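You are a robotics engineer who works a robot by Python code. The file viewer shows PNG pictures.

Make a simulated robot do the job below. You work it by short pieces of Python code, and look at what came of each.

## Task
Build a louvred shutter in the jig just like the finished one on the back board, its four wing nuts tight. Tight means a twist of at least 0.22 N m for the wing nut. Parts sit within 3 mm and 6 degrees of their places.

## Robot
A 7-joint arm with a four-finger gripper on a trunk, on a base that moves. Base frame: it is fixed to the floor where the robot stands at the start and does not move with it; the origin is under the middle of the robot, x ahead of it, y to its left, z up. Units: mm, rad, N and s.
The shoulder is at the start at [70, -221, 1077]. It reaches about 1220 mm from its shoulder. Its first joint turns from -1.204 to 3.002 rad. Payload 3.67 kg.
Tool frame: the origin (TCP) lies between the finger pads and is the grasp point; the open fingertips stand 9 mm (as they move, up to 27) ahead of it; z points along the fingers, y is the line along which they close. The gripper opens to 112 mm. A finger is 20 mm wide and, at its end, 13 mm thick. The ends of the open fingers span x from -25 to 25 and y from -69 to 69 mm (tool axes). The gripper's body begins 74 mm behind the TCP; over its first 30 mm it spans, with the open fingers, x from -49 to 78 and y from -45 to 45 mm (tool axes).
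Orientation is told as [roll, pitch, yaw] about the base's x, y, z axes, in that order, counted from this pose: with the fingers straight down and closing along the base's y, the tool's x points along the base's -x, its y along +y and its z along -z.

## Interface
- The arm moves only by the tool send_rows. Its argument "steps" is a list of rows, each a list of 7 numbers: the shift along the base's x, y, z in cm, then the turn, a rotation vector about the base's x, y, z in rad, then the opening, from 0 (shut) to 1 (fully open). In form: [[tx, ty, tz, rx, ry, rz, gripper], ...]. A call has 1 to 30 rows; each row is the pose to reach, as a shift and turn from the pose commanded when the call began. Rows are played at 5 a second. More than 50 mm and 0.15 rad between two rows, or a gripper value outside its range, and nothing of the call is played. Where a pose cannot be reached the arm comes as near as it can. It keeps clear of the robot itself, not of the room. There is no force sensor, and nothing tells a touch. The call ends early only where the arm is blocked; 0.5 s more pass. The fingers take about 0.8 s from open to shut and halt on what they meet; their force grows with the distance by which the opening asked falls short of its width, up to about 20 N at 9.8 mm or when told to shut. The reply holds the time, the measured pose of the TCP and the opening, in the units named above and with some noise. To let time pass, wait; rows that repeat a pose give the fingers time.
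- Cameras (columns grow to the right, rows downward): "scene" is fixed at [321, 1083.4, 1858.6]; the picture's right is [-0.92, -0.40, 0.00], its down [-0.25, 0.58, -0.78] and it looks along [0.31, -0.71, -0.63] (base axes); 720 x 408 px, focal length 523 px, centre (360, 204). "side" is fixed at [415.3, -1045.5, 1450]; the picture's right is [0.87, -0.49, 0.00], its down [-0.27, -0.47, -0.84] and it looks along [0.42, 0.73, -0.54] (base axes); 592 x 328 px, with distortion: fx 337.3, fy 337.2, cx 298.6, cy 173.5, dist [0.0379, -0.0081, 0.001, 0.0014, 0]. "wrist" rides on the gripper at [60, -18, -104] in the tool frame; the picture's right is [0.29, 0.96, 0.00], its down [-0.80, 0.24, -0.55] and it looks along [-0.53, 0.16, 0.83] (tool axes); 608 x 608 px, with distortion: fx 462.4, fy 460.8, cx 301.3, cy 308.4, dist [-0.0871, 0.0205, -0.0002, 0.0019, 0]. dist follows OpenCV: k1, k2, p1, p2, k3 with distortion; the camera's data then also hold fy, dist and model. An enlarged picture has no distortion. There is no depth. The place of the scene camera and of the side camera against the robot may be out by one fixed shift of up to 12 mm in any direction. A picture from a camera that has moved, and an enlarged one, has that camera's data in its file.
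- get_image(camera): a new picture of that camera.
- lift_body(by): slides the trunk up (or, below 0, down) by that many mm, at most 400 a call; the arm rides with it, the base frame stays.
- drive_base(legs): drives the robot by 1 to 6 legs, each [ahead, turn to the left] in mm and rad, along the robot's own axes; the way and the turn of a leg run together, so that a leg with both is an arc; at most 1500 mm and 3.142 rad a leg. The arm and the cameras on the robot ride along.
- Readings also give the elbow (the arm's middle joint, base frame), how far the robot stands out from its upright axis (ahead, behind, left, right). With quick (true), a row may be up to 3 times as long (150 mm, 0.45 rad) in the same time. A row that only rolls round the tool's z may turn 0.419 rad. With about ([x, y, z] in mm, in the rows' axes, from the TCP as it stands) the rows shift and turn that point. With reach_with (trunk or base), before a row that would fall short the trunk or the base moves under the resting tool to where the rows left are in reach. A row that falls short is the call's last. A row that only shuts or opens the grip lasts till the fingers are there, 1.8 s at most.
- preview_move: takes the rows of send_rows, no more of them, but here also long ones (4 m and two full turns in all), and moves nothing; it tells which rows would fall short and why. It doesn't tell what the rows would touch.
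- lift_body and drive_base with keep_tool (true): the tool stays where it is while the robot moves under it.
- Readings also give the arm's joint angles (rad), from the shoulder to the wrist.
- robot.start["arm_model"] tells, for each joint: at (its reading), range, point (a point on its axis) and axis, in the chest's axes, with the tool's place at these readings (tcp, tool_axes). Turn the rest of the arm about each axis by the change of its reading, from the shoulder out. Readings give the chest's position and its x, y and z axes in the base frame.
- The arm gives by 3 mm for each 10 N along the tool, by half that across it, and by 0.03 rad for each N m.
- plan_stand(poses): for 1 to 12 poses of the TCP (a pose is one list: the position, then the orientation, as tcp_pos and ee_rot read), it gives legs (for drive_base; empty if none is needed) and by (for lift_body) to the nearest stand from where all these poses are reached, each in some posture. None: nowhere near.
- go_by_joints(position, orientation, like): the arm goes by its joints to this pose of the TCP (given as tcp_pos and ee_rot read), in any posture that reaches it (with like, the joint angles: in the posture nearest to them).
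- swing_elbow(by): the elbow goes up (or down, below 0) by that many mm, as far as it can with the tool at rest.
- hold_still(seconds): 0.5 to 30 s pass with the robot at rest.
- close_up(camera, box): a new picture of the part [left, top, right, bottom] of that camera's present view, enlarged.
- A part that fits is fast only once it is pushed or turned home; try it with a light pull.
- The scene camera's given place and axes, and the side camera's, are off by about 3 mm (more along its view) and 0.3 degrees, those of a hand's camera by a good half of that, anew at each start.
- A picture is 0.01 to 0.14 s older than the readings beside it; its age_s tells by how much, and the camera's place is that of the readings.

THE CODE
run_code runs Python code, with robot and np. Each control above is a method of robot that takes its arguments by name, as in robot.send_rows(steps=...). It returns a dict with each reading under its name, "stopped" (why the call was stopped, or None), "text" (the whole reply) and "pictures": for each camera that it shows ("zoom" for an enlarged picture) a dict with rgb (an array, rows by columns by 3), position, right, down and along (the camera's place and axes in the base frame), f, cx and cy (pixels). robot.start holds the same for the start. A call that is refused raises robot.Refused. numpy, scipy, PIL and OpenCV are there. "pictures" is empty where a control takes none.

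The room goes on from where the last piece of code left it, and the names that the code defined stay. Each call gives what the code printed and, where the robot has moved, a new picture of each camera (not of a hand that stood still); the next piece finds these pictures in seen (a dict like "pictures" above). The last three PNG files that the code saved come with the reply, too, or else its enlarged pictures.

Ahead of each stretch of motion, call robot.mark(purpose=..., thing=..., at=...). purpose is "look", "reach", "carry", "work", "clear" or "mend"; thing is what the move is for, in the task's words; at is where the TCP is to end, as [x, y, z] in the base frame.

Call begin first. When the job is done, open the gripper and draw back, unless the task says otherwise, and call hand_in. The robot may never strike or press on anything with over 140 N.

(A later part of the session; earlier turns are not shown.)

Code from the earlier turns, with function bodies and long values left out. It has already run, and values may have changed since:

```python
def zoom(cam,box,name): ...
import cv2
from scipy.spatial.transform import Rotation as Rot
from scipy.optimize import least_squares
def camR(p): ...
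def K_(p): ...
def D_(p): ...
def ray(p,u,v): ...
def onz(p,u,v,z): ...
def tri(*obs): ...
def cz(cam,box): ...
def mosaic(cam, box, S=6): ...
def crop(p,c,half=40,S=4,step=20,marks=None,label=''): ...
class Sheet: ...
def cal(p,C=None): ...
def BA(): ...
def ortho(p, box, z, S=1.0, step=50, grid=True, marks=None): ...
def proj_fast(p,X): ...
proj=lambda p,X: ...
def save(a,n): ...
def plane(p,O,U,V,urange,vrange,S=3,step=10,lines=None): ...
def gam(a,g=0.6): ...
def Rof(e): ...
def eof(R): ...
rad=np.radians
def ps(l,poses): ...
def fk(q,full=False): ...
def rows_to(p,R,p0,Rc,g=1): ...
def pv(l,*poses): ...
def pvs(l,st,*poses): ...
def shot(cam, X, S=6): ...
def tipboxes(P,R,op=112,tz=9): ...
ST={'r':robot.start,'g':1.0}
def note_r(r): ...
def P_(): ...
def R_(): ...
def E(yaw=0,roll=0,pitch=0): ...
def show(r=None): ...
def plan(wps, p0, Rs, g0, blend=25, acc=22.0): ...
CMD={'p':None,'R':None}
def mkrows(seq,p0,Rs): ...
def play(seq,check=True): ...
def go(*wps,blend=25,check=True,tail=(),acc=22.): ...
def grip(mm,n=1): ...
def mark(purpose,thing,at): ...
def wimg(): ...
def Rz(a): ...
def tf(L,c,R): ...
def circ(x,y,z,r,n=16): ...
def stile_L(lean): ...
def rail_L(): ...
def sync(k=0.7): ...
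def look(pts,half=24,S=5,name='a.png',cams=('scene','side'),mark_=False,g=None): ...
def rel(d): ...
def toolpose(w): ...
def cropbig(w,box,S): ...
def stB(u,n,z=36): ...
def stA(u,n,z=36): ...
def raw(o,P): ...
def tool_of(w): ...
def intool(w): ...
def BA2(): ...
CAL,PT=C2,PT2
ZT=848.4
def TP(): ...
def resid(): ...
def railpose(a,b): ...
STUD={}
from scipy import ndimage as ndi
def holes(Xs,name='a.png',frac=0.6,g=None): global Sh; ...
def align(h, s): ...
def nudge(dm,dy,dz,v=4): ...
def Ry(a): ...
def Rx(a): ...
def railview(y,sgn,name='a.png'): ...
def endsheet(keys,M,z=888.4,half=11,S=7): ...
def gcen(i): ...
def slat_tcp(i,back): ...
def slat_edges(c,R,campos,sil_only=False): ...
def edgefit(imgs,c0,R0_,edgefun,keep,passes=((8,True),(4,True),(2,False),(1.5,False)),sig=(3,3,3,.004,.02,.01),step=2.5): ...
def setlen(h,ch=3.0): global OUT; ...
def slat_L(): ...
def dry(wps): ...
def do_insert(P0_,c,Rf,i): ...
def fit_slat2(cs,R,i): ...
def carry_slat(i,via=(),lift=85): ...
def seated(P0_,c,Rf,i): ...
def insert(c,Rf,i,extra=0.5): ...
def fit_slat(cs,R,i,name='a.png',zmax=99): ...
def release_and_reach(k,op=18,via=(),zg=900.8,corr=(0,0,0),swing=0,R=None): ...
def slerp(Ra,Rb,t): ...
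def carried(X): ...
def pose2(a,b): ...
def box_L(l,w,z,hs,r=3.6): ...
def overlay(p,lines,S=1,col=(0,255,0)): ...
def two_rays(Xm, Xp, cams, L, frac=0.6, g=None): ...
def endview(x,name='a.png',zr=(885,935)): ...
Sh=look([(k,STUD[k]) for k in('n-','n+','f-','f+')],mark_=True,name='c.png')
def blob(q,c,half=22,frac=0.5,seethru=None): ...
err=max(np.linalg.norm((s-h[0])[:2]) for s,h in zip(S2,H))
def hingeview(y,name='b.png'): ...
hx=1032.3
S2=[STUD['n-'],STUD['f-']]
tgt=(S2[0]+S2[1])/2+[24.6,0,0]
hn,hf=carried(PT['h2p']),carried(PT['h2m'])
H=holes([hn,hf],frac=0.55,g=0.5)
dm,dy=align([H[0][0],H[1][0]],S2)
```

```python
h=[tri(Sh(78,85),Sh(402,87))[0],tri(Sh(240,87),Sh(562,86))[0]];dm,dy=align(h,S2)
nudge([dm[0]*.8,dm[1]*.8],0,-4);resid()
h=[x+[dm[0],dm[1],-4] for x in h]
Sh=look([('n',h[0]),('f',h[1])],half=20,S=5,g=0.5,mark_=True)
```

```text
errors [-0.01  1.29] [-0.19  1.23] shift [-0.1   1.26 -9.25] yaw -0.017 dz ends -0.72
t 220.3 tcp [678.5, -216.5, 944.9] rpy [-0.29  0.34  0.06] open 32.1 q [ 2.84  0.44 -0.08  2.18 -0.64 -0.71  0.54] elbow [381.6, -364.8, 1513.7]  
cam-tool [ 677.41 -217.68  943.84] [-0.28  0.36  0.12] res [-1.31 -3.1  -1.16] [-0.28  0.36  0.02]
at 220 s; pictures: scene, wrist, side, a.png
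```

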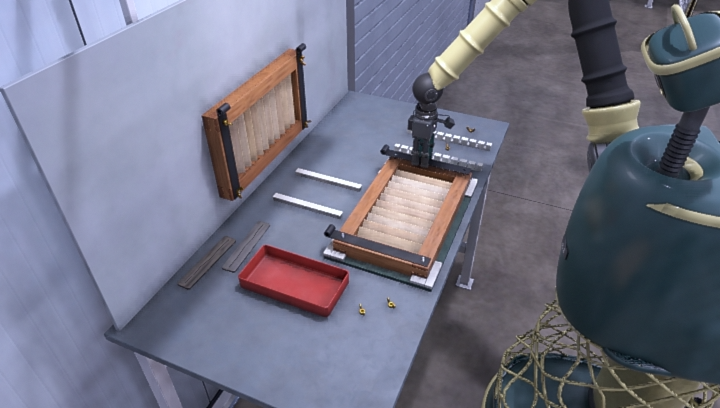

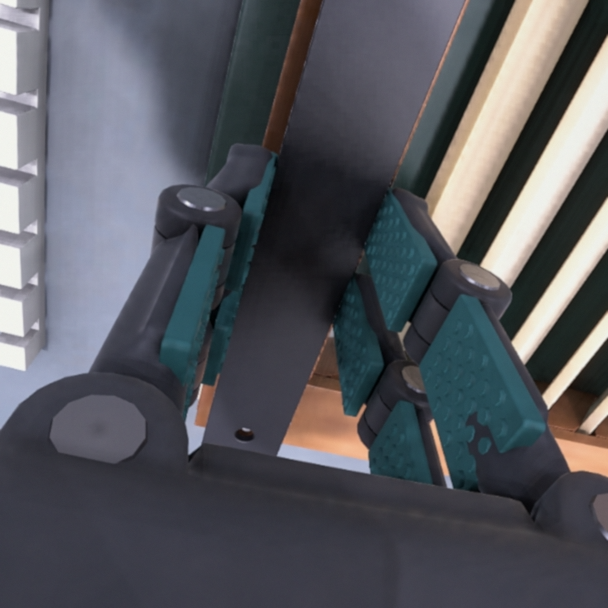

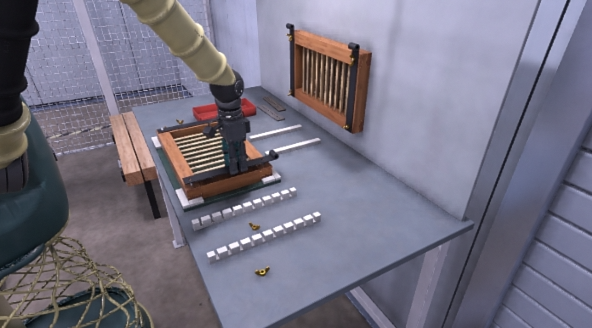

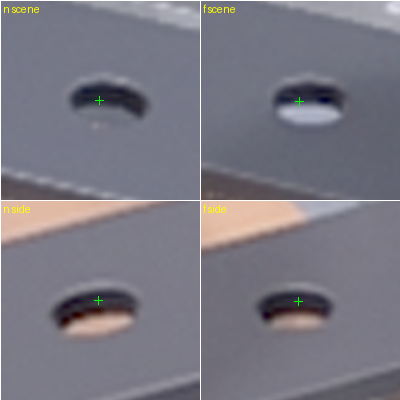

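```python
h=[tri(Sh(108,104),Sh(96,312))[0],tri(Sh(309,103),Sh(296,310))[0]];print(h);dm,dy=align(h,S2)
zt=(h[0][2]+h[1][2])/2
if max(np.linalg.norm((s-x)[:2]) for s,x in zip(S2,h))<1.6:
    go((rel([dm[0]*.5,dm[1]*.6,-0.5]),None,None,1.5),(rel([dm[0]*.5,dm[1]*.6,-4.5]),None,None,3),(rel([dm[0]*.6,dm[1]*.7,910.0-zt]),None,None,6),blend=.3);resid()
    hingeview(-215.6)
```

```text
[array([ 543.41, -216.46,  922.8 ]), array([ 763.6 , -216.27,  922.36])]
errors [0.76 0.78] [0.63 0.77] shift [ 0.69  0.77 -4.66] yaw -0.001 dz ends -0.45
t 221.4 tcp [678.7, -214.1, 933.4] rpy [-0.06  0.    0.11] open 32.1 q [ 2.82  0.44 -0.08  2.18 -0.66 -0.68  0.56] elbow [393.1, -368.1, 1512.1]  
cam-tool [ 678.66 -214.57  932.3 ] [-0.07 -0.12  0.16] res [-0.47 -0.53 -0.12] [-0.07 -0.12  0.06]
at 221 s; pictures: scene, wrist, side, b.png
```

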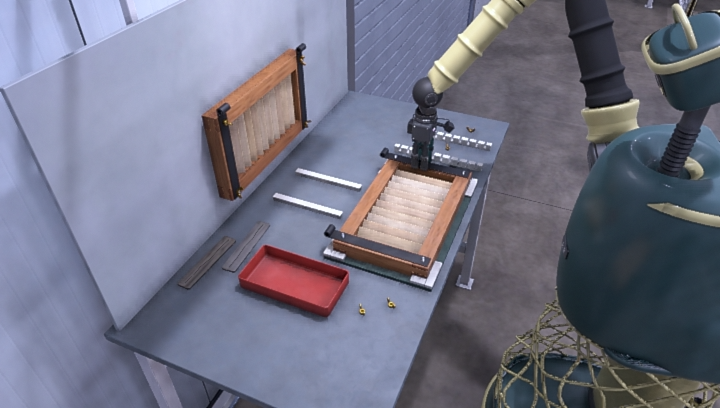

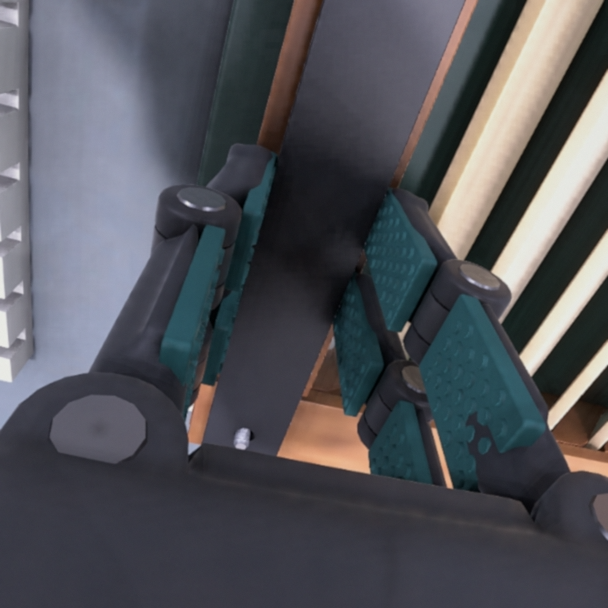

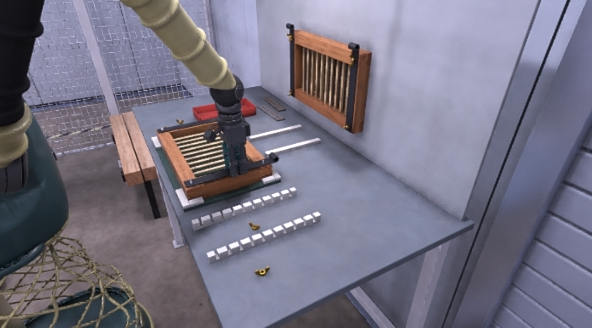

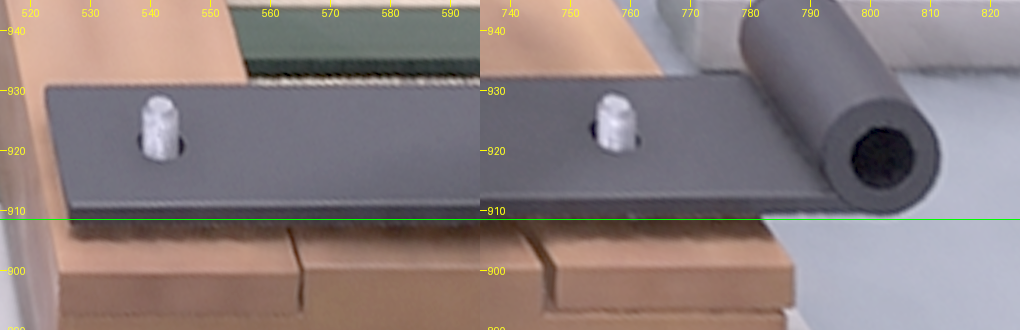

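```python
N0={1:PT['n1'],2:PT['n2'],3:np.array([636,350,856.8]),4:np.array([581,303,856.8])}
Sh=look([(str(k),N0[k]+[0,0,3]) for k in N0],half=50,S=3,g=0.8)
ShN=Sh
```

```text
at 221 s; pictures: a.png
```

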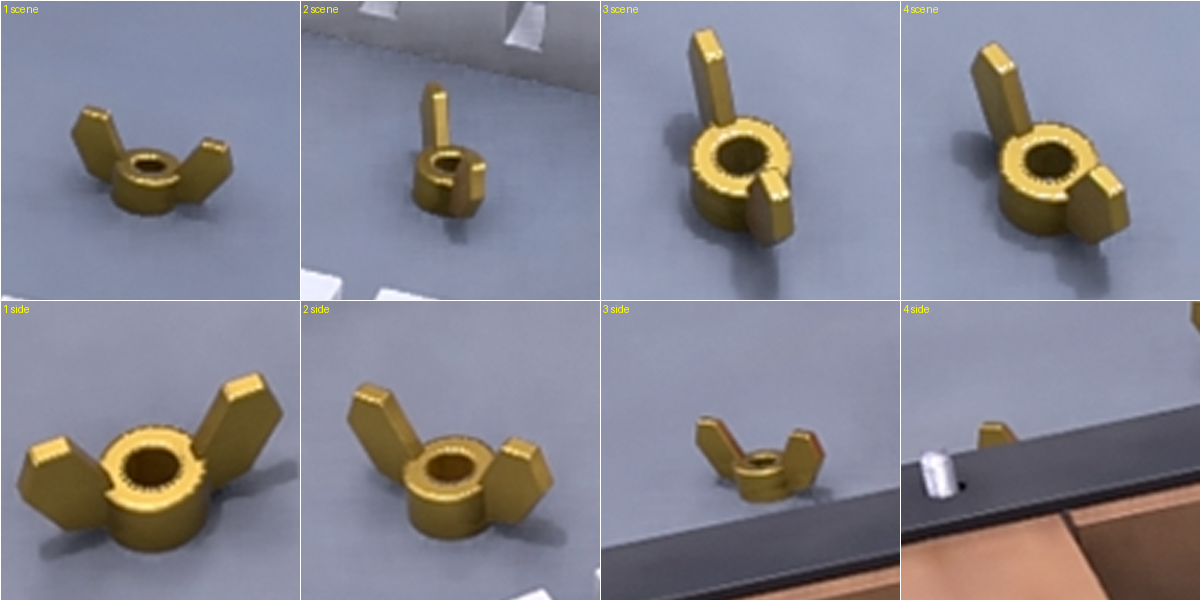

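```python
NUT={}
for k,hub,wa,wb in((1,((150,165),(152,466)),((95,111),(243,383)),((215,143),(50,447))),(2,((449,163),(450,466)),((474,166),(371,390)),((434,88),(519,446))),(3,((742,155),(760,461)),((773,183),(707,420)),((706,39),(805,433)))):
    h_,a,b=[tri(ShN(*x[0]),ShN(*x[1])) for x in(hub,wa,wb)]
    ang=np.degrees(np.arctan2(*(a[0]-b[0])[1::-1]));NUT[k]=(h_[0],ang);print(k,h_,a,b,np.linalg.norm(a[0]-b[0]),ang)
zh=np.mean([NUT[k][0][2] for k in NUT]);zw=a[0][2]
h_=onz(*ShN(1049,160),zh);a=onz(*ShN(1106,180),zw);b=onz(*ShN(994,54),zw);NUT[4]=(h_,np.degrees(np.arctan2(*(a-b)[1::-1])));print(NUT[4],(a+b)/2)
c_,an=NUT[1];u=Rz(an)@[1,0,0];q=shot('side',c_)
save(gam(plane(q,c_*[1,1,0]+[0,0,ZT]+Rz(an)@[0,-1.5,0],u,[0,0,1],(-25,25),(-6,26),S=14,step=2),.8),'a.png')
```

```text
1 (array([ 601.5 , -560.07,  856.81]), [0.2, 0.2]) (array([ 614.02, -561.05,  865.7 ]), [0.1, 0.1]) (array([ 589.17, -558.58,  865.7 ]), [0.2, 0.2]) 24.97433071386296 -5.682591851859171
2 (array([ 645.79, -414.42,  856.71]), [0.1, 0.1]) (array([ 638.85, -402.97,  865.  ]), [0.3, 0.3]) (array([ 652.59, -424.88,  865.58]), [0.2, 0.2]) 25.86329645536605 122.07683331529756
3 (array([637.39, 349.18, 857.  ]), [0.1, 0.1]) (array([628.96, 358.39, 865.81]), [0.2, 0.2]) (array([646.95, 339.5 , 865.63]), [0.1, 0.1]) 26.088120642232685 133.60614026319496
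(array([581.25, 302.49, 856.84]), np.float64(146.25573394632207)) [581.47 302.59 865.81]
at 221 s; pictures: a.png
```

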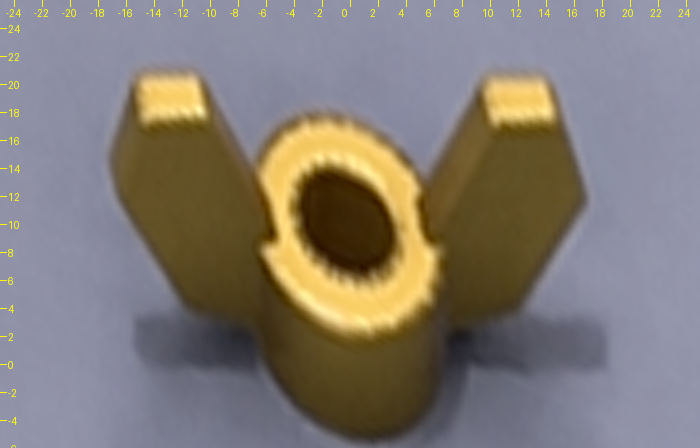

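```python
def nut_L():
    o=[(6,8),(10,17.2),(15,17.2),(17,11.5),(12,3.5),(6,2)]
    return [circ(0,0,8,6),circ(0,0,8,3),circ(0,0,0,6)]+[[(s*x,y,z) for x,z in o] for s in(1,-1) for y in(1.5,-1.5)]
go((rel([0,0,-1.2]),None,None,2),tail=[42])
mark('clear','second strap hinge',rel([0,0,35]))
c_,an=NUT[2]
mark('reach','wing nut',[c_[0],c_[1],884.3])
go((rel([0,0,45]),None,42,25),([c_[0],c_[1],965],E(an),14),([c_[0],c_[1],903],E(an),13,20),blend=25)
P,R=resid()
hingeview(-215.6)
def nutcheck(k,op=13):
    c_,an=NUT[k];P,R=TP();w=shot('wrist',c_,S=2.5)
    L=tf(nut_L(),c_*[1,1,0]+[0,0,ZT],Rz(an))+tipboxes(P,R,op,26.7)
    ims=[overlay(w,L)[100:508,100:508]]
    for cam in('scene','side'):
        q=shot(cam,c_+[0,0,15]);q['rgb']=gam(q['rgb'],.7);u,v=(proj(cal(q),c_+[0,0,15])[0]*1.5).astype(int)
        ims.append(np.pad(overlay(q,L,S=1.5),((204,204),(150,150),(0,0)))[v:v+408,u:u+300])
    save(np.hstack(ims),'a.png')
nutcheck(2)
```

```text
t 222.1 tcp [678.4, -213.7, 932.9] rpy [-0.34  0.    0.11] open 42.0 q [ 2.81  0.44 -0.08  2.19 -0.66 -0.68  0.56] elbow [394.7, -361.9, 1512.0]  
t 227.2 tcp [646.1, -413.6, 903.0] rpy [  0.11  -0.11 121.98] open 14.0 q [ 2.87  0.44 -0.55  2.16 -0.41 -0.56 -2.18] elbow [365.8, -383.7, 1516.2]  
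cam-tool [ 648.08 -415.37  902.35] [  0.06  -0.03 121.97] res [ 2.29 -0.95 -0.65] [-0.01  0.06 -0.1 ]
at 227 s; pictures: scene, wrist, side, b.png, a.png
```

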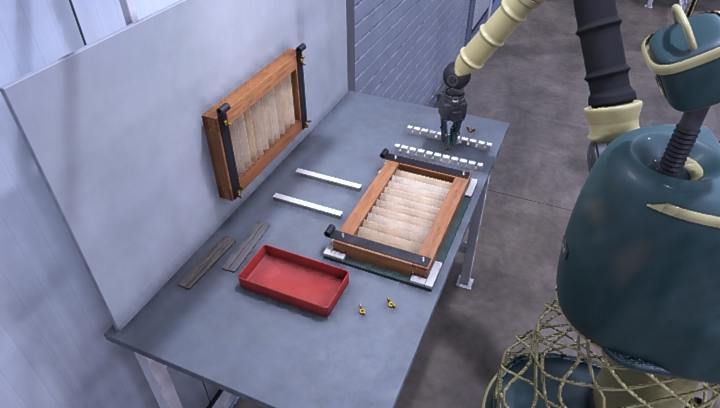

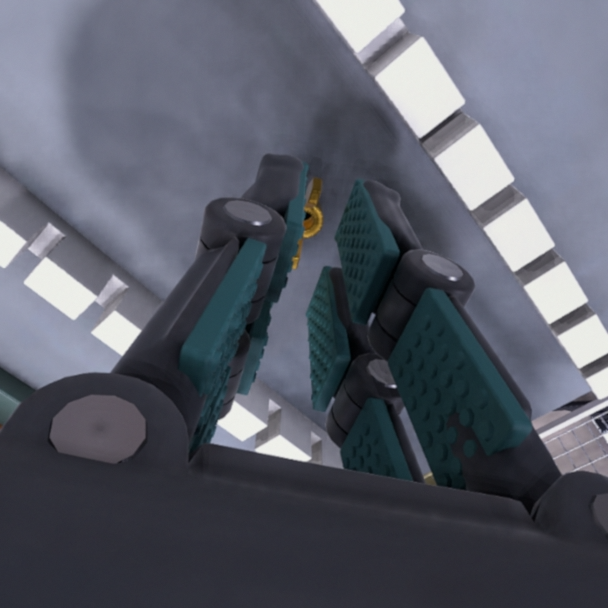

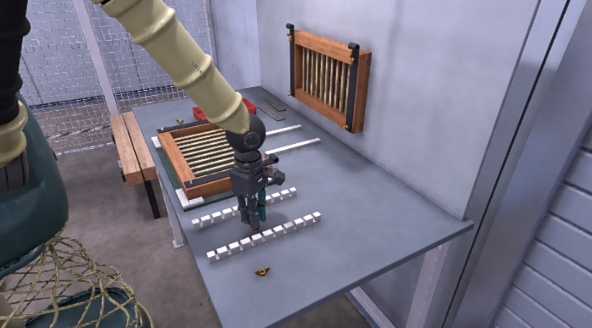

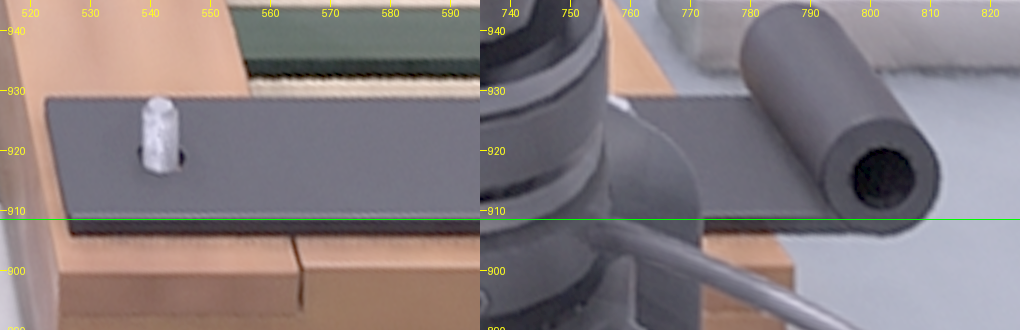

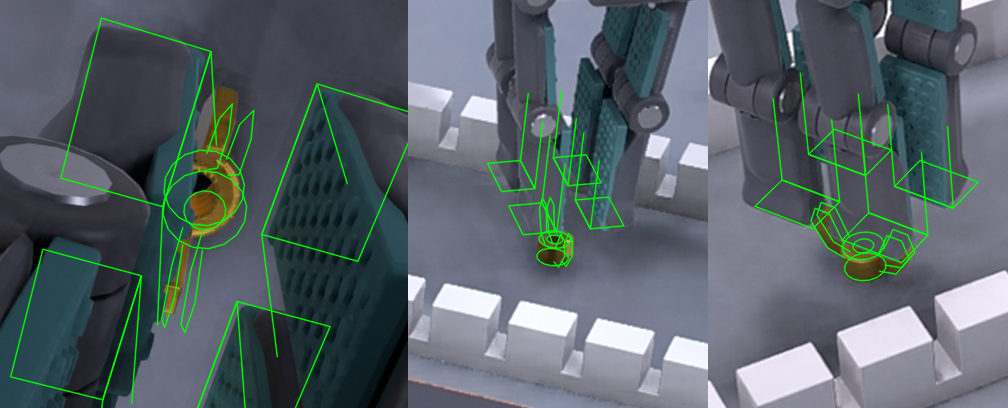

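```python
def in_tool(w,u,v,zt):
    return onz(cal(intool(w)),u,v,zt)
def wrist_top(zt,half=24,S=10,name='a.png'):
    # wrist view rectified in the tool's plane z=zt; up is tool +x, right is tool +y
    w=dict(cz('wrist',[200,120,420,340]));w['cam']='wrist';q=cal(intool(w));q.pop('cam')
    ims=[plane(q,[0,0,z],[0,1,0],[1,0,0],(-half*.6,half*.6),(-half,half),S=S,step=4,lines=[[(0,-half),(0,half)],[(-half,0),(half,0)]]+[[(a,b) for a,b,_ in circ(0,0,0,6,24)]]) for z in zt]
    save(np.hstack(ims),name)
wrist_top([903-856.8,903-865.7],S=12)
```

```text
at 227 s; pictures: a.png
```

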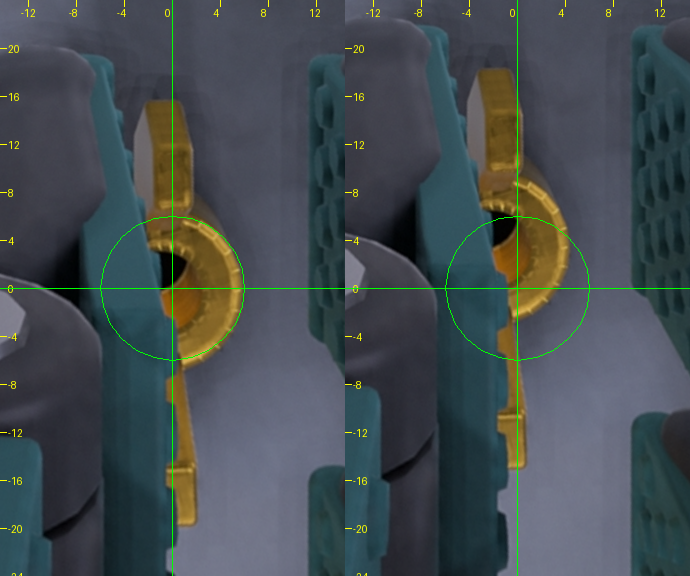

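```python
go((rel([0,0,-18.8]),None,None,10),tail=[0])
Pg=CMD['p'].copy();s=STUD['f-']
mark('carry','wing nut',[s[0],s[1],953])
go((rel([0,0,75]),None,None,28),([s[0],s[1]+1,978],E(172)),([s[0],s[1]+1,957.5],None,None,12),blend=25)
P,R=resid()
def nutlook(X,name='a.png',half=32,S=6):
    global Sh
    items=[]
    for cam in('scene','side'):
        p=shot(cam,X);p['rgb']=gam(p['rgb'],0.7);items.append((cal(p),np.array(X,float),cam))
    Sh=Sheet(items,2,half=half,S=S,name=name)
nutlook(s+[0,0,4])
```

```text
t 228.5 tcp [645.4, -414.8, 884.0] rpy [  0.06  -0.17 121.98] open 3.2 q [ 2.84  0.45 -0.55  2.16 -0.42 -0.52 -2.18] elbow [380.5, -390.0, 1505.1]  
t 231.5 tcp [763.4, -214.8, 959.0] rpy [ -0.11   0.17 171.83] open 3.2 q [ 2.73  0.42 -0.05  1.97 -0.53 -0.78 -2.57] elbow [423.6, -348.5, 1498.6]  
cam-tool [ 767.09 -217.33  958.5 ] [  0.03   0.2  171.79] res [ 2.85 -2.83  1.  ] [-0.06 -0.2  -0.21]
at 231 s; pictures: scene, wrist, side, a.png
```

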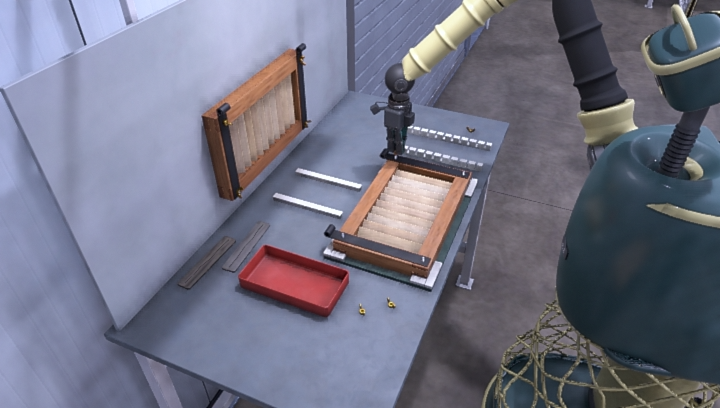

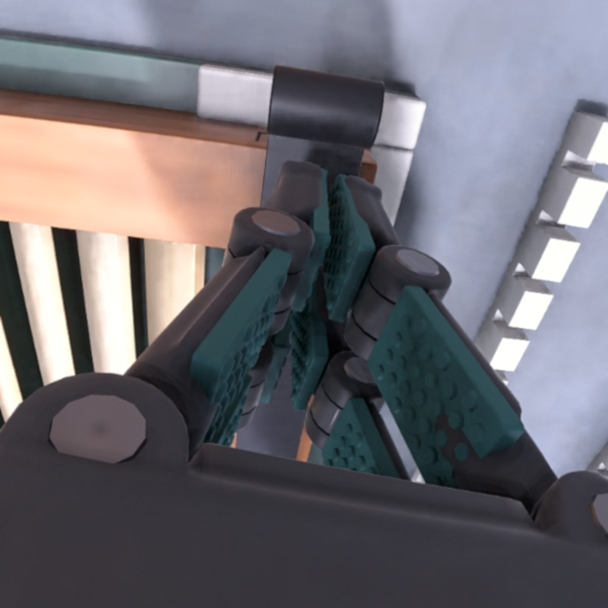

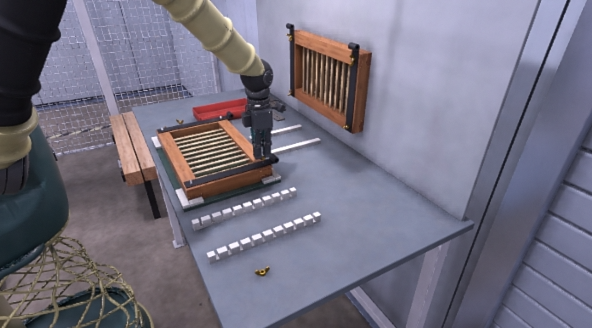

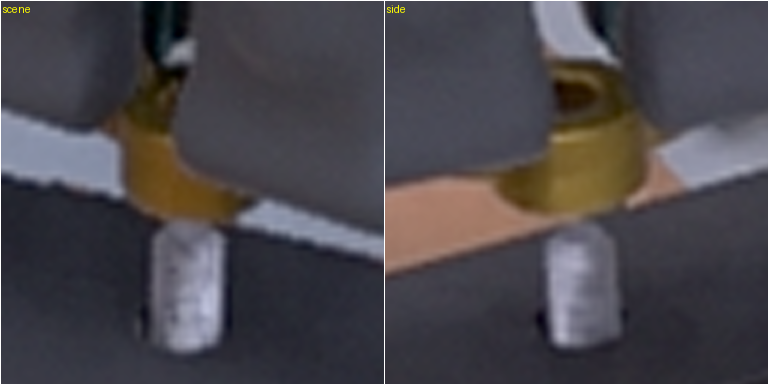

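```python
def hubfit(clicks,X0,name='b.png'):
    # clicks: (x,y,kind) on the sheet; kind 'l'/'r' side edge, 'b' bottom rim
    ob=[(Sh(x,y),k) for x,y,k in clicks];a=np.linspace(0,2*np.pi,360)
    def res(X):
        r=[]
        for (q,u,v),k in ob:
            d=X-q['position'];d[2]=0;d/=np.linalg.norm(d);t=np.array([-d[1],d[0],0])
            if k=='b':
                pts=X+5.9*np.c_[np.cos(a),np.sin(a),0*a];pts=pts[(pts-X)@d<0.5]
                uv=proj(q,pts);i=np.argmin(np.linalg.norm(uv-[u,v],axis=1));i=min(max(i,1),len(uv)-2)
                c0=proj(q,X)[0];nr=uv[i+1]-uv[i-1];nr=np.array([-nr[1],nr[0]]);nr/=np.linalg.norm(nr);nr*=np.sign(nr@(uv[i]-c0));r.append(([u,v]-uv[i])@nr)
            else:
                s_=6*(1 if k=='l' else -1);p1,p2=proj(q,[X+s_*t,X+s_*t+[0,0,8]]);tt=(p2-p1)/np.linalg.norm(p2-p1);r.append(tt[0]*(v-p1[1])-tt[1]*(u-p1[0]))
        return np.array(r)
    s_=least_squares(res,np.array(X0,float),diff_step=None,x_scale=1,jac='3-point');print('hub bottom',s_.x,'res px',s_.fun);return s_.x
hb=hubfit([(123,160,'l'),(150,212,'b'),(190,224,'b'),(225,221,'b'),(494,178,'l'),(647,150,'r'),(530,210,'b'),(575,216,'b'),(620,204,'b')],s+[0,0,4]);print(s-hb)
```

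```text
hub bottom [ 764.22 -215.12  922.7 ] res px [-0.15 -0.33  0.11  0.27 -1.1   1.12 -0.14  0.05  0.02]
[ 0.01 -0.38 -4.72]
at 231 s; pictures: none, as the robot has not moved
```

```python
go((rel([0,-0.2,-6.4]),None,None,2.5));resid()
nutlook(s+[0,0,1])
for tot in(330,345,360):
    rows=[[0,0,0,0,0,-float(rad(tot*k/16)),0] for k in range(1,17)]
    print(tot,robot.preview_move(steps=rows)['text'][:260])
```

```text
t 232.3 tcp [763.8, -217.0, 951.4] rpy [ -0.11   0.17 171.83] open 3.2 q [ 2.72  0.42 -0.05  1.97 -0.54 -0.77 -2.57] elbow [430.3, -346.0, 1495.9]  
cam-tool [ 766.02 -217.11  951.31] [ -0.08   0.16 171.69] res [ 1.79 -2.42  0.21] [ 0.06 -0.17 -0.31]
330 every row is in reach
345 every row is in reach
360 every row is in reach
at 232 s; pictures: scene, wrist, side, a.png
```

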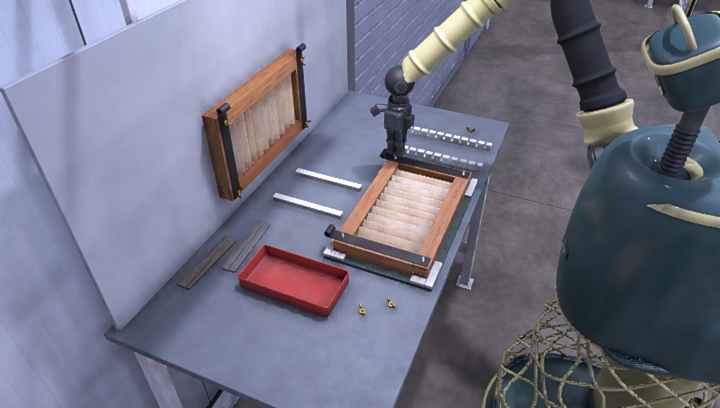

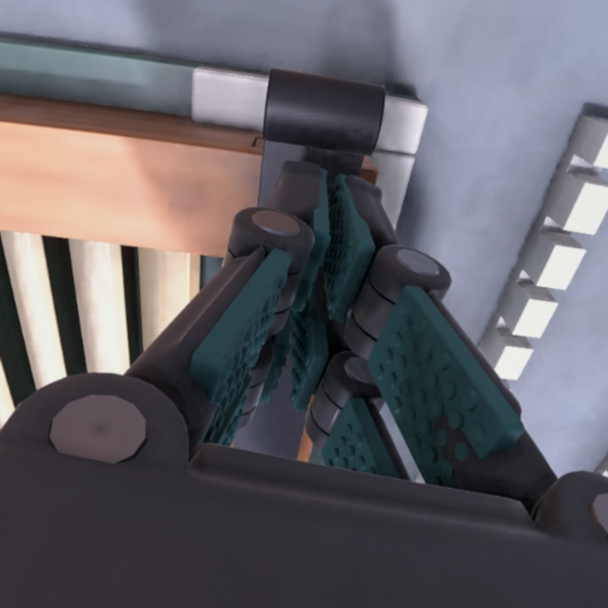

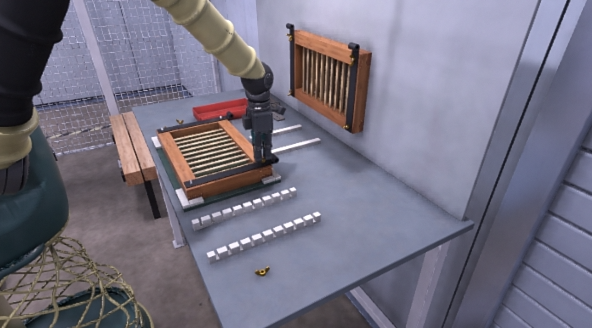

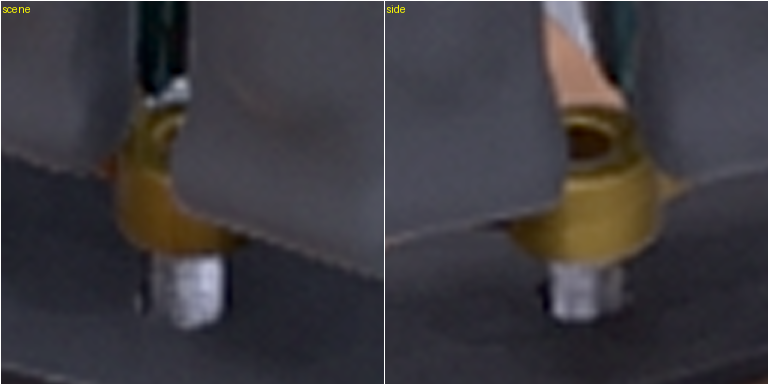

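```python
hb0=hubfit([(115,195,'l'),(140,243,'b'),(180,255,'b'),(220,251,'b'),(661,200,'r'),(540,256,'b'),(588,264,'b'),(635,250,'b')],s+[0,0,-1])
def turn_seq(deg,dz=0.,g=0.,p=None,R=None,step=23.):
    p=CMD['p'] if p is None else p;R=CMD['R'] if R is None else R
    n=int(np.ceil(abs(deg)/step))+1
    w=np.r_[0.5,np.ones(n-2),0.5] if n>2 else np.ones(n);f=np.cumsum(w)/w.sum()
    return [(p+[0,0,dz*t],Rz(deg*t)@R,g) for t in f]
def yaw_now(): return np.degrees(eof(CMD['R'])[2])
mark('work','wing nut',[s[0],s[1],943])
play(turn_seq(-300,-2.0));show();resid();print(yaw_now())
nutlook(s+[0,0,0])
```

```text
hub bottom [ 765.04 -216.53  915.67] res px [-0.42 -0.22 -0.04  0.01  0.07  0.44  0.24 -0.43]
Traceback (most recent call last):
  File "code104", line 10, in <module>
    play(turn_seq(-300,-2.0));show();resid();print(yaw_now())
    ~~~~^^^^^^^^^^^^^^^^^^^^^
  File "code25", line 47, in play
    if 'every row is in reach' not in t: raise Exception('PREVIEW '+t)
                                         ^^^^^^^^^^^^^^^^^^^^^^^^^^^^^
Exception: PREVIEW would fall short: row 9, 10, 11, 12, 13, 14, 15 (row 9: joint 7 at its end (1 is at the shoulder); short by 0.0 mm and 2.077 rad; another posture of the arm reaches the last pose; with reach_with the robot looks for a place from which the rows are in reach)
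at 232 s; pictures: scene, wrist, side
```

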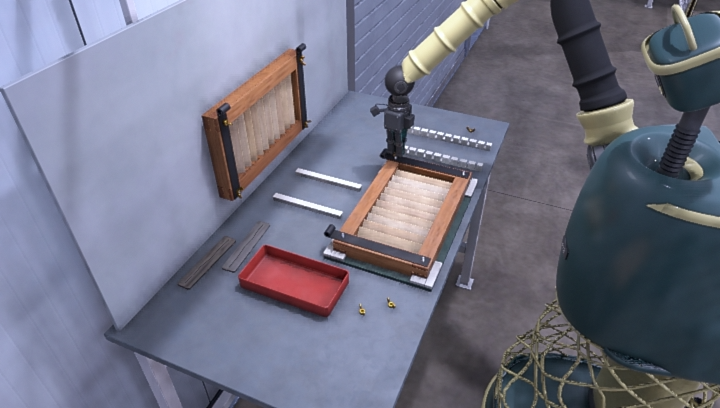

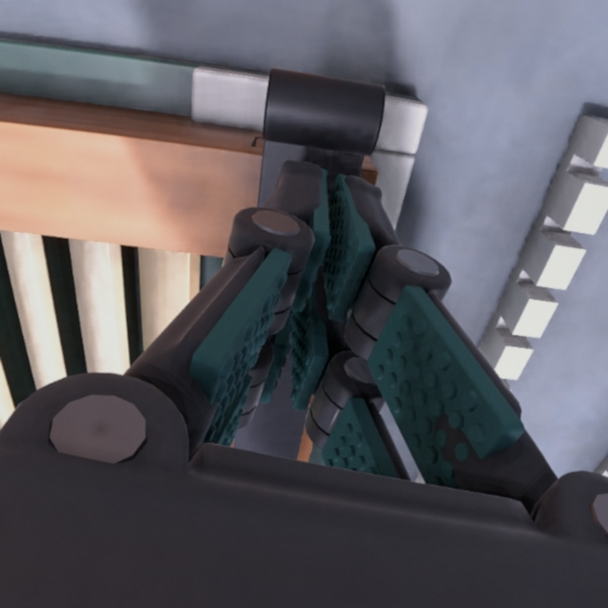

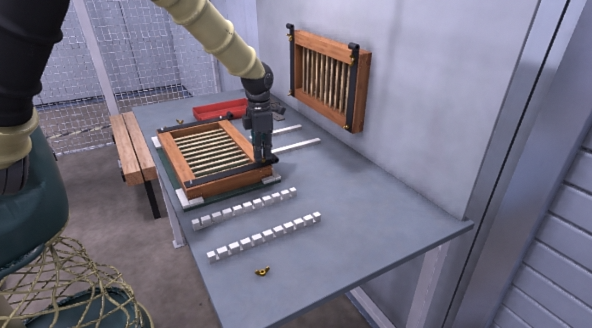

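```python
def mkrows(seq,p0,Rs):
    out=[];prev=np.zeros(3)
    for p,R,g in seq:
        rv=Rot.from_matrix(R@Rs.T).as_rotvec();a=np.linalg.norm(rv)
        if a>1e-6:
            rv=min((rv/a*(a+2*np.pi*k) for k in(-1,0,1)),key=lambda x:np.linalg.norm(x-prev))
        prev=rv;out.append([float(x) for x in list((p-p0)/10)+list(rv)+[g]])
    return out
try:
    play(turn_seq(-300,-2.0));show();resid();print(yaw_now())
    nutlook(s+[0,0,0])
except robot.Refused as e: print('refused',e)
```

```text
t 235.8 tcp [763.6, -214.8, 948.2] rpy [  -0.34    0.06 -127.65] open 3.2 q [ 2.51 -0.24 -0.57  1.97  0.7  -0.84  1.6 ] elbow [446.3, -11.7, 1469.5]  
cam-tool [ 766.06 -214.17  948.1 ] [  -0.47   -0.04 -127.7 ] res [ 1.83  0.52 -1.  ] [0.26 0.4  0.3 ]
-127.99999999999997
at 236 s; pictures: scene, wrist, side, a.png
```

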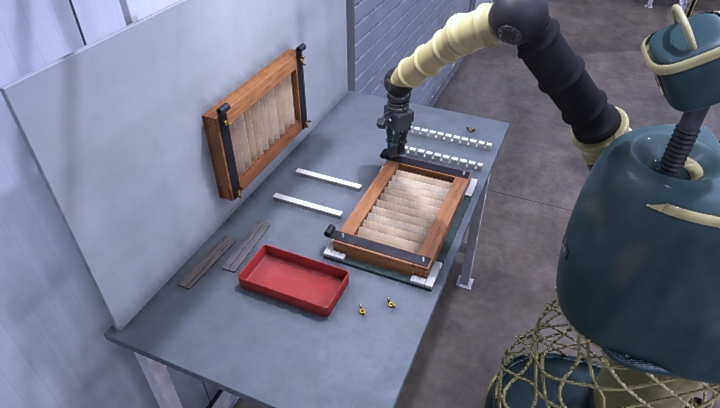

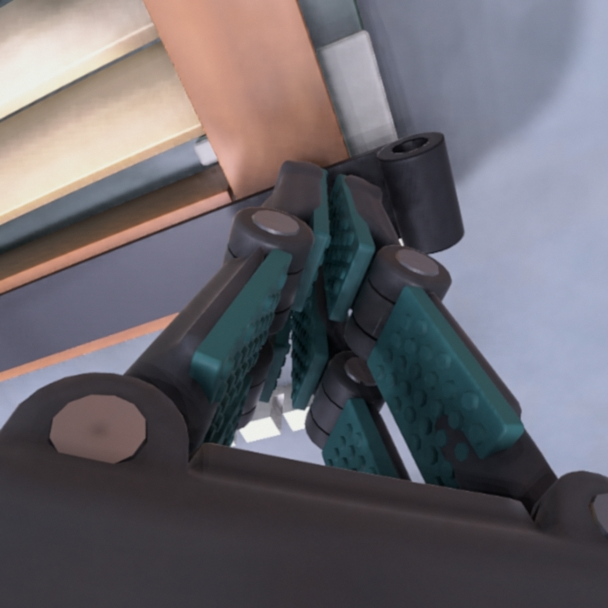

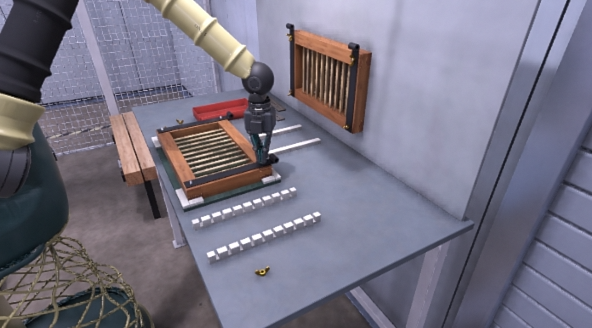

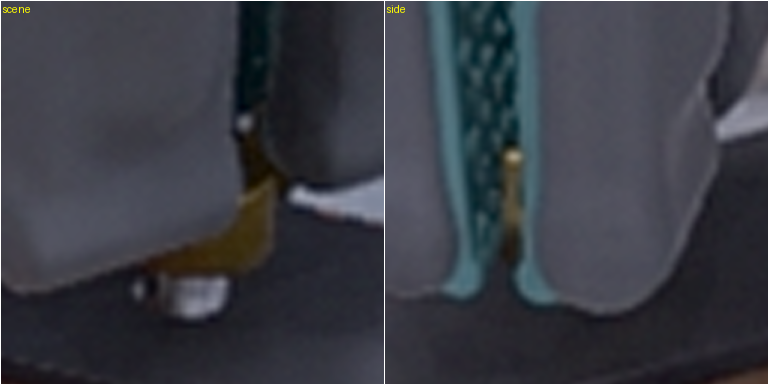

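```python
def rewind(deg=180,up=12,op=12):
    p,R=CMD['p'].copy(),CMD['R'].copy();g=op/112.
    seq=[(p,R,g),(p+[0,0,up*.6],R,g)]+turn_seq(deg,0,g,p+[0,0,up],R)
    play(seq);show()
rewind()
def nutview(s,z=913,name='a.png'):
    nutlook([s[0],s[1],z+6],name=name,half=45,S=4)
nutview(s)
wrist_top([P_()[2]-921,P_()[2]-930],name='b.png')
```

```text
Traceback (most recent call last):
  File "code106", line 6, in <module>
    rewind()
    ~~~~~~^^
  File "code106", line 5, in rewind
    play(seq);show()
    ~~~~^^^^^
  File "code25", line 51, in play
    r=note_r(robot.send_rows(steps=mkrows(ch,CMD['p'],CMD['R'])))
             ~~~~~~~~~~~~~~~^^^^^^^^^^^^^^^^^^^^^^^^^^^^^^^^^^^^
Refused: row 3 steps farther than a row can; nothing moved
at 236 s; pictures: scene, wrist, side
```

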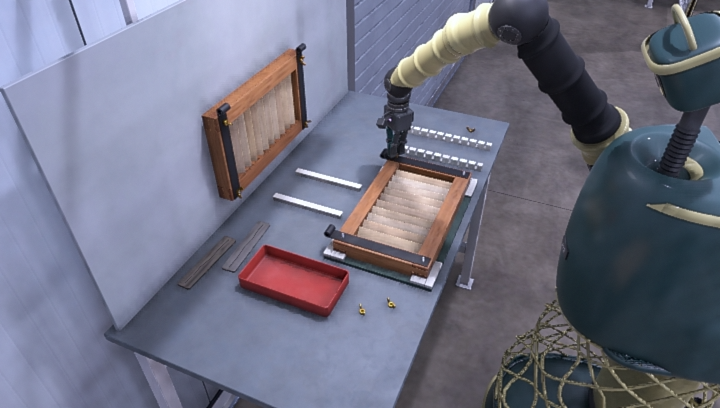

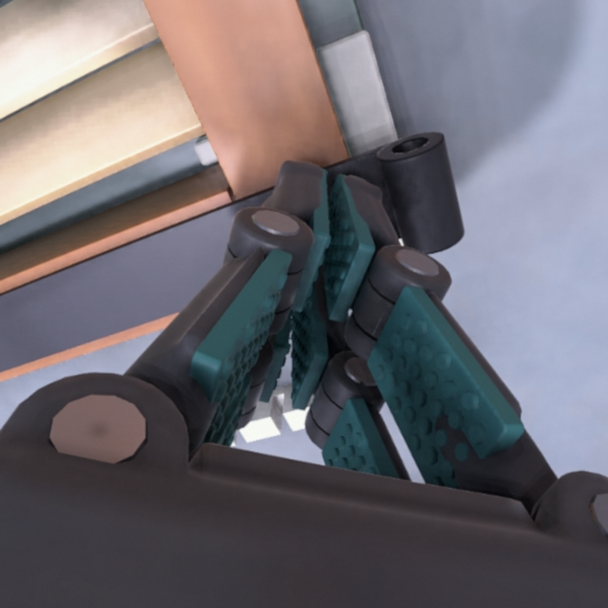

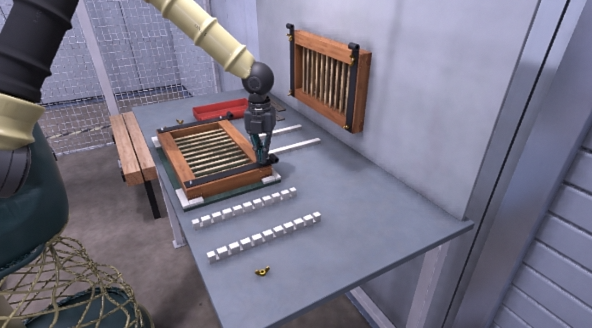

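```python
def rewind(deg=180,up=12.5,op=12):
    p,R=CMD['p'].copy(),CMD['R'].copy();g=op/112.
    seq=[(p,R,g),(p+[0,0,up*.6],R,g),(p+[0,0,up],R,g)]+turn_seq(deg,0,g,p+[0,0,up],R)
    play(seq);show()
def nutview(s,z=913,name='a.png'):
    nutlook([s[0],s[1],z+6],name=name,half=45,S=4)
rewind()
nutview(s)
wrist_top([P_()[2]-921,P_()[2]-930],name='b.png')
```

```text
t 238.8 tcp [764.3, -216.2, 961.7] rpy [-0.17  0.29 52.14] open 11.9 q [ 2.74  0.41 -0.05  1.97 -0.52 -0.79 -0.5 ] elbow [421.5, -341.9, 1498.8]
at 239 s; pictures: scene, wrist, side, a.png, b.png
```

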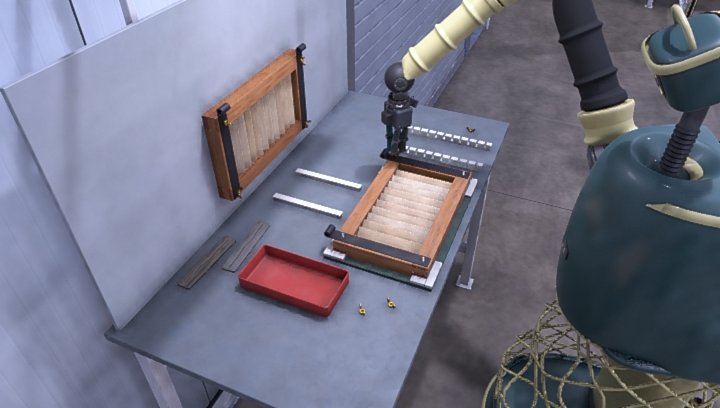

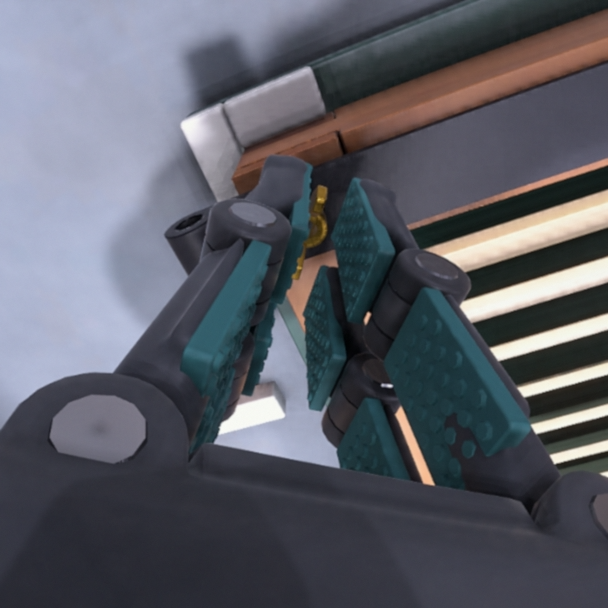

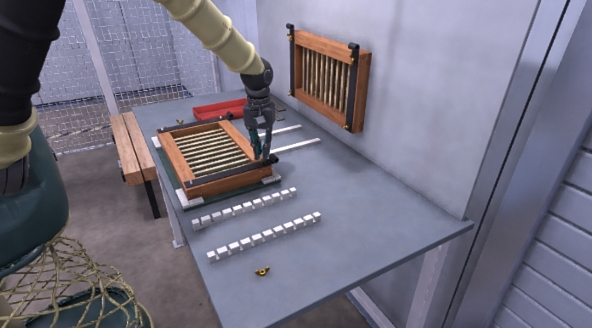

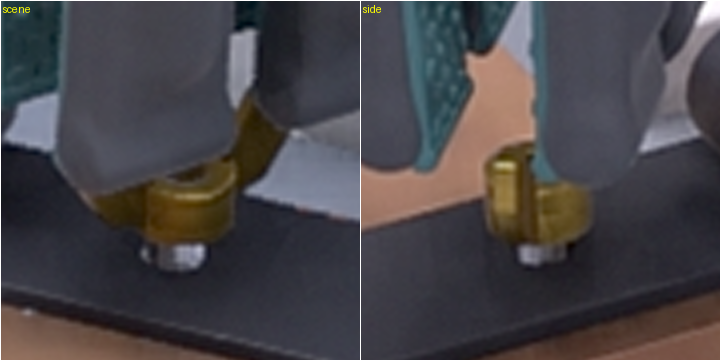

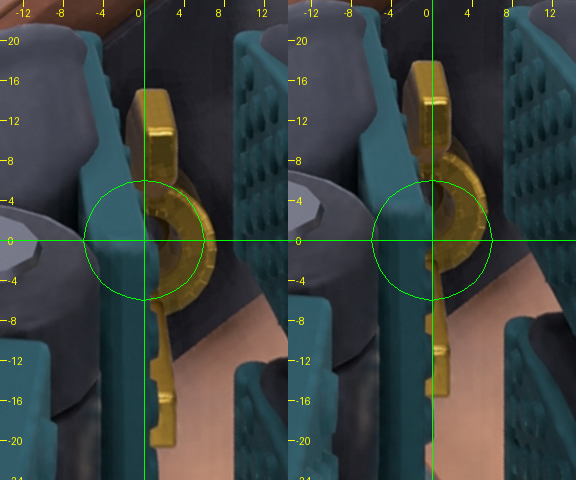

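```python
nutlook([s[0],s[1],917],half=30,S=8)
```

```text
at 239 s; pictures: a.png
```

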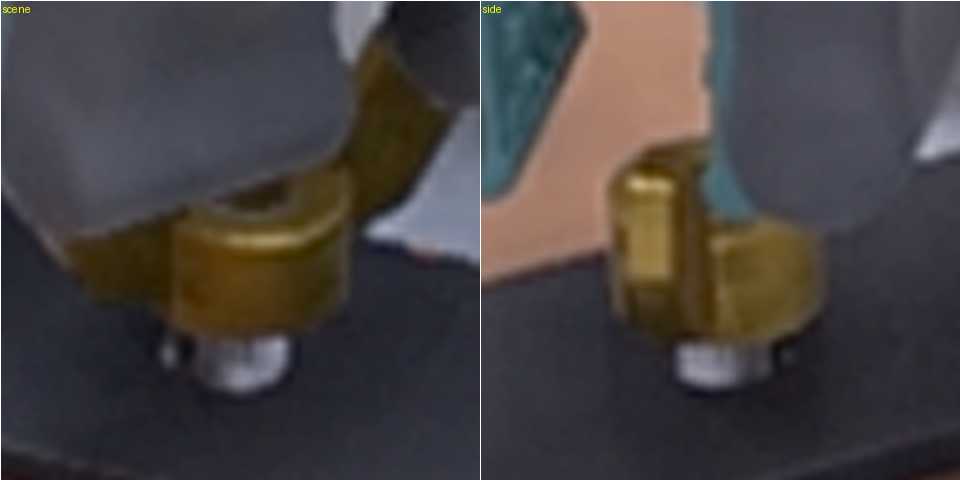

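```python
hb1=hubfit([(171,280,'l'),(351,250,'r'),(200,328,'b'),(255,339,'b'),(315,325,'b'),(611,260,'l'),(823,260,'r'),(660,332,'b'),(725,344,'b'),(790,326,'b')],[s[0],s[1],913])
def stroke(deg,dz,down=12.5,op=12):
    p,R=CMD['p'].copy(),CMD['R'].copy();g=op/112.;p2=p-[0,0,down]
    seq=[(p-[0,0,down*.55],R,g),(p2,R,g),(p2,R,0.)]+turn_seq(-deg,-dz,0.,p2,R)
    play(seq);show();print('yaw cmd %.2f  lag %.2f  z res %.1f'%(yaw_now(),(np.degrees(ST['r']['ee_rot'][2])-yaw_now()+180)%360-180,P_()[2]-CMD['p'][2]))
stroke(180,1.0)
nutlook([s[0],s[1],917],half=30,S=8)
```

```text
hub bottom [ 763.22 -216.07  913.14] res px [ 1.2   0.66  0.54  0.56  0.35 -0.8   2.15 -1.12 -0.39  0.15]
t 242.1 tcp [763.0, -215.9, 948.3] rpy [  -0.34    0.4  -128.11] open 3.0 q [ 2.53 -0.21 -0.55  1.97  0.67 -0.82  1.63] elbow [446.0, -26.7, 1479.0]  
yaw cmd -128.00  lag -0.11  z res 0.2
at 242 s; pictures: scene, wrist, side, a.png
```

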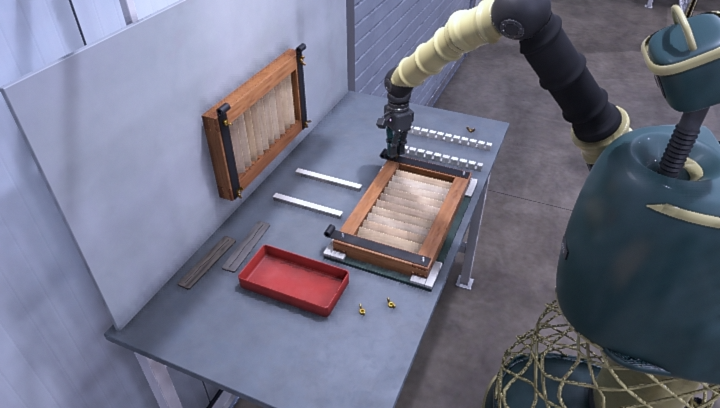

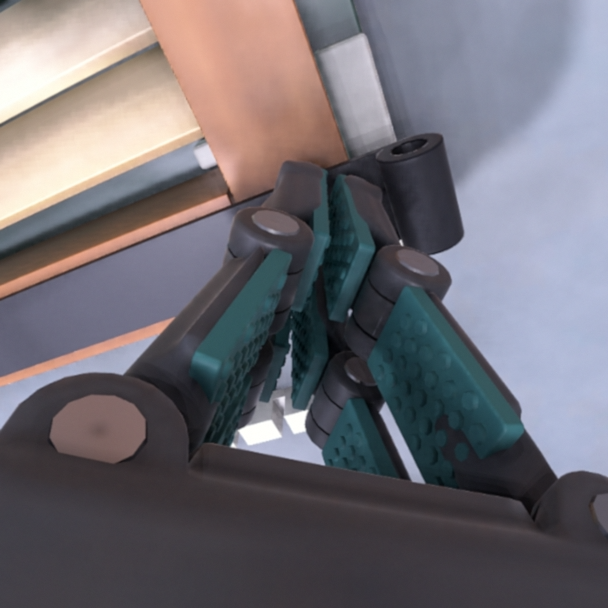

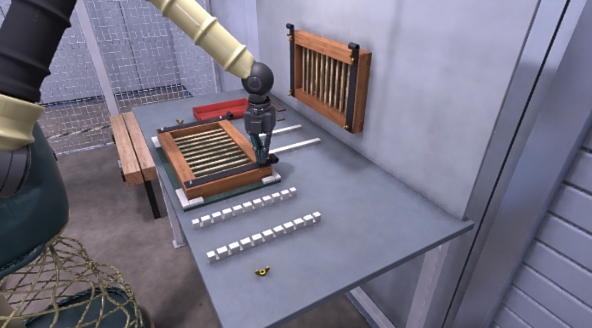

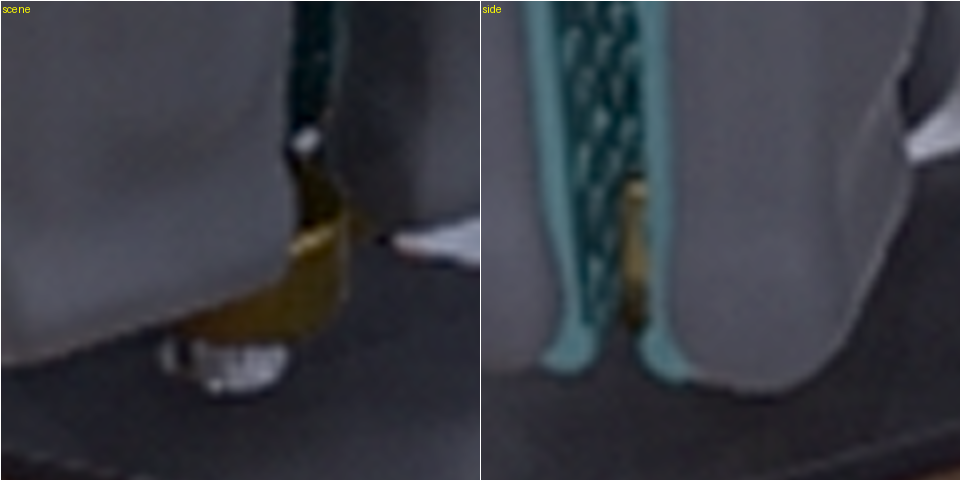

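```python
def cycle(deg,back,zgrip,dz,op=12,up=None):
    # let go, rise over the wings, wind back, grip again and turn
    p,R=CMD['p'].copy(),CMD['R'].copy();g=op/112.
    top=p.copy();top[2]=up if up else p[2]+12;low=p.copy();low[2]=zgrip
    seq=[(p,R,g),(p+(top-p)*.6,R,g),(top,R,g)]+turn_seq(back,0,g,top,R);R2=seq[-1][1]
    seq+=[(top+(low-top)*.55,R2,g),(low,R2,g)]
    play(seq)
    play([(low,R2,0.)]+turn_seq(-deg,-dz,0.,low,R2));rep()
def rep():
    r=ST['r'];lag=(np.degrees(r['ee_rot'][2])-yaw_now()+180)%360-180
    print('t %.1f yaw %.1f lag %.2f open %.1f res'%(r['time_s'],yaw_now(),lag,r['opening']),P_()-CMD['p'],'q7 %.2f'%r['joint angles'][6],'elbow',r['elbow']);return lag,r['opening']
play(turn_seq(-60,-0.2));rep()
for zg,dz in((947.9,0.7),(947.4,0.5),(947.0,0.2)):
    cycle(360,360,zg,dz,up=958.5)
    assert ST['r']['opening']<4.2 and ST['r']['opening']>2
nutlook([s[0],s[1],914],half=30,S=8)
```

```text
t 243.2 yaw 172.0 lag 0.00 open 3.0 res [-1.13 -1.6   0.2 ] q7 2.62 elbow [445.6, -4.7, 1465.7]
t 252.5 yaw 172.0 lag -0.17 open 3.2 res [-0.13 -1.7  -0.3 ] q7 2.71 elbow [443.4, -40.5, 1482.6]
t 262.2 yaw 172.0 lag -0.11 open 2.9 res [ 0.67 -1.5  -0.8 ] q7 2.75 elbow [445.0, -51.0, 1487.4]
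t 271.7 yaw 172.0 lag 0.06 open 3.0 res [-0.33 -0.7  -0.8 ] q7 2.76 elbow [441.9, -55.3, 1490.1]
at 272 s; pictures: scene, wrist, side, a.png
```

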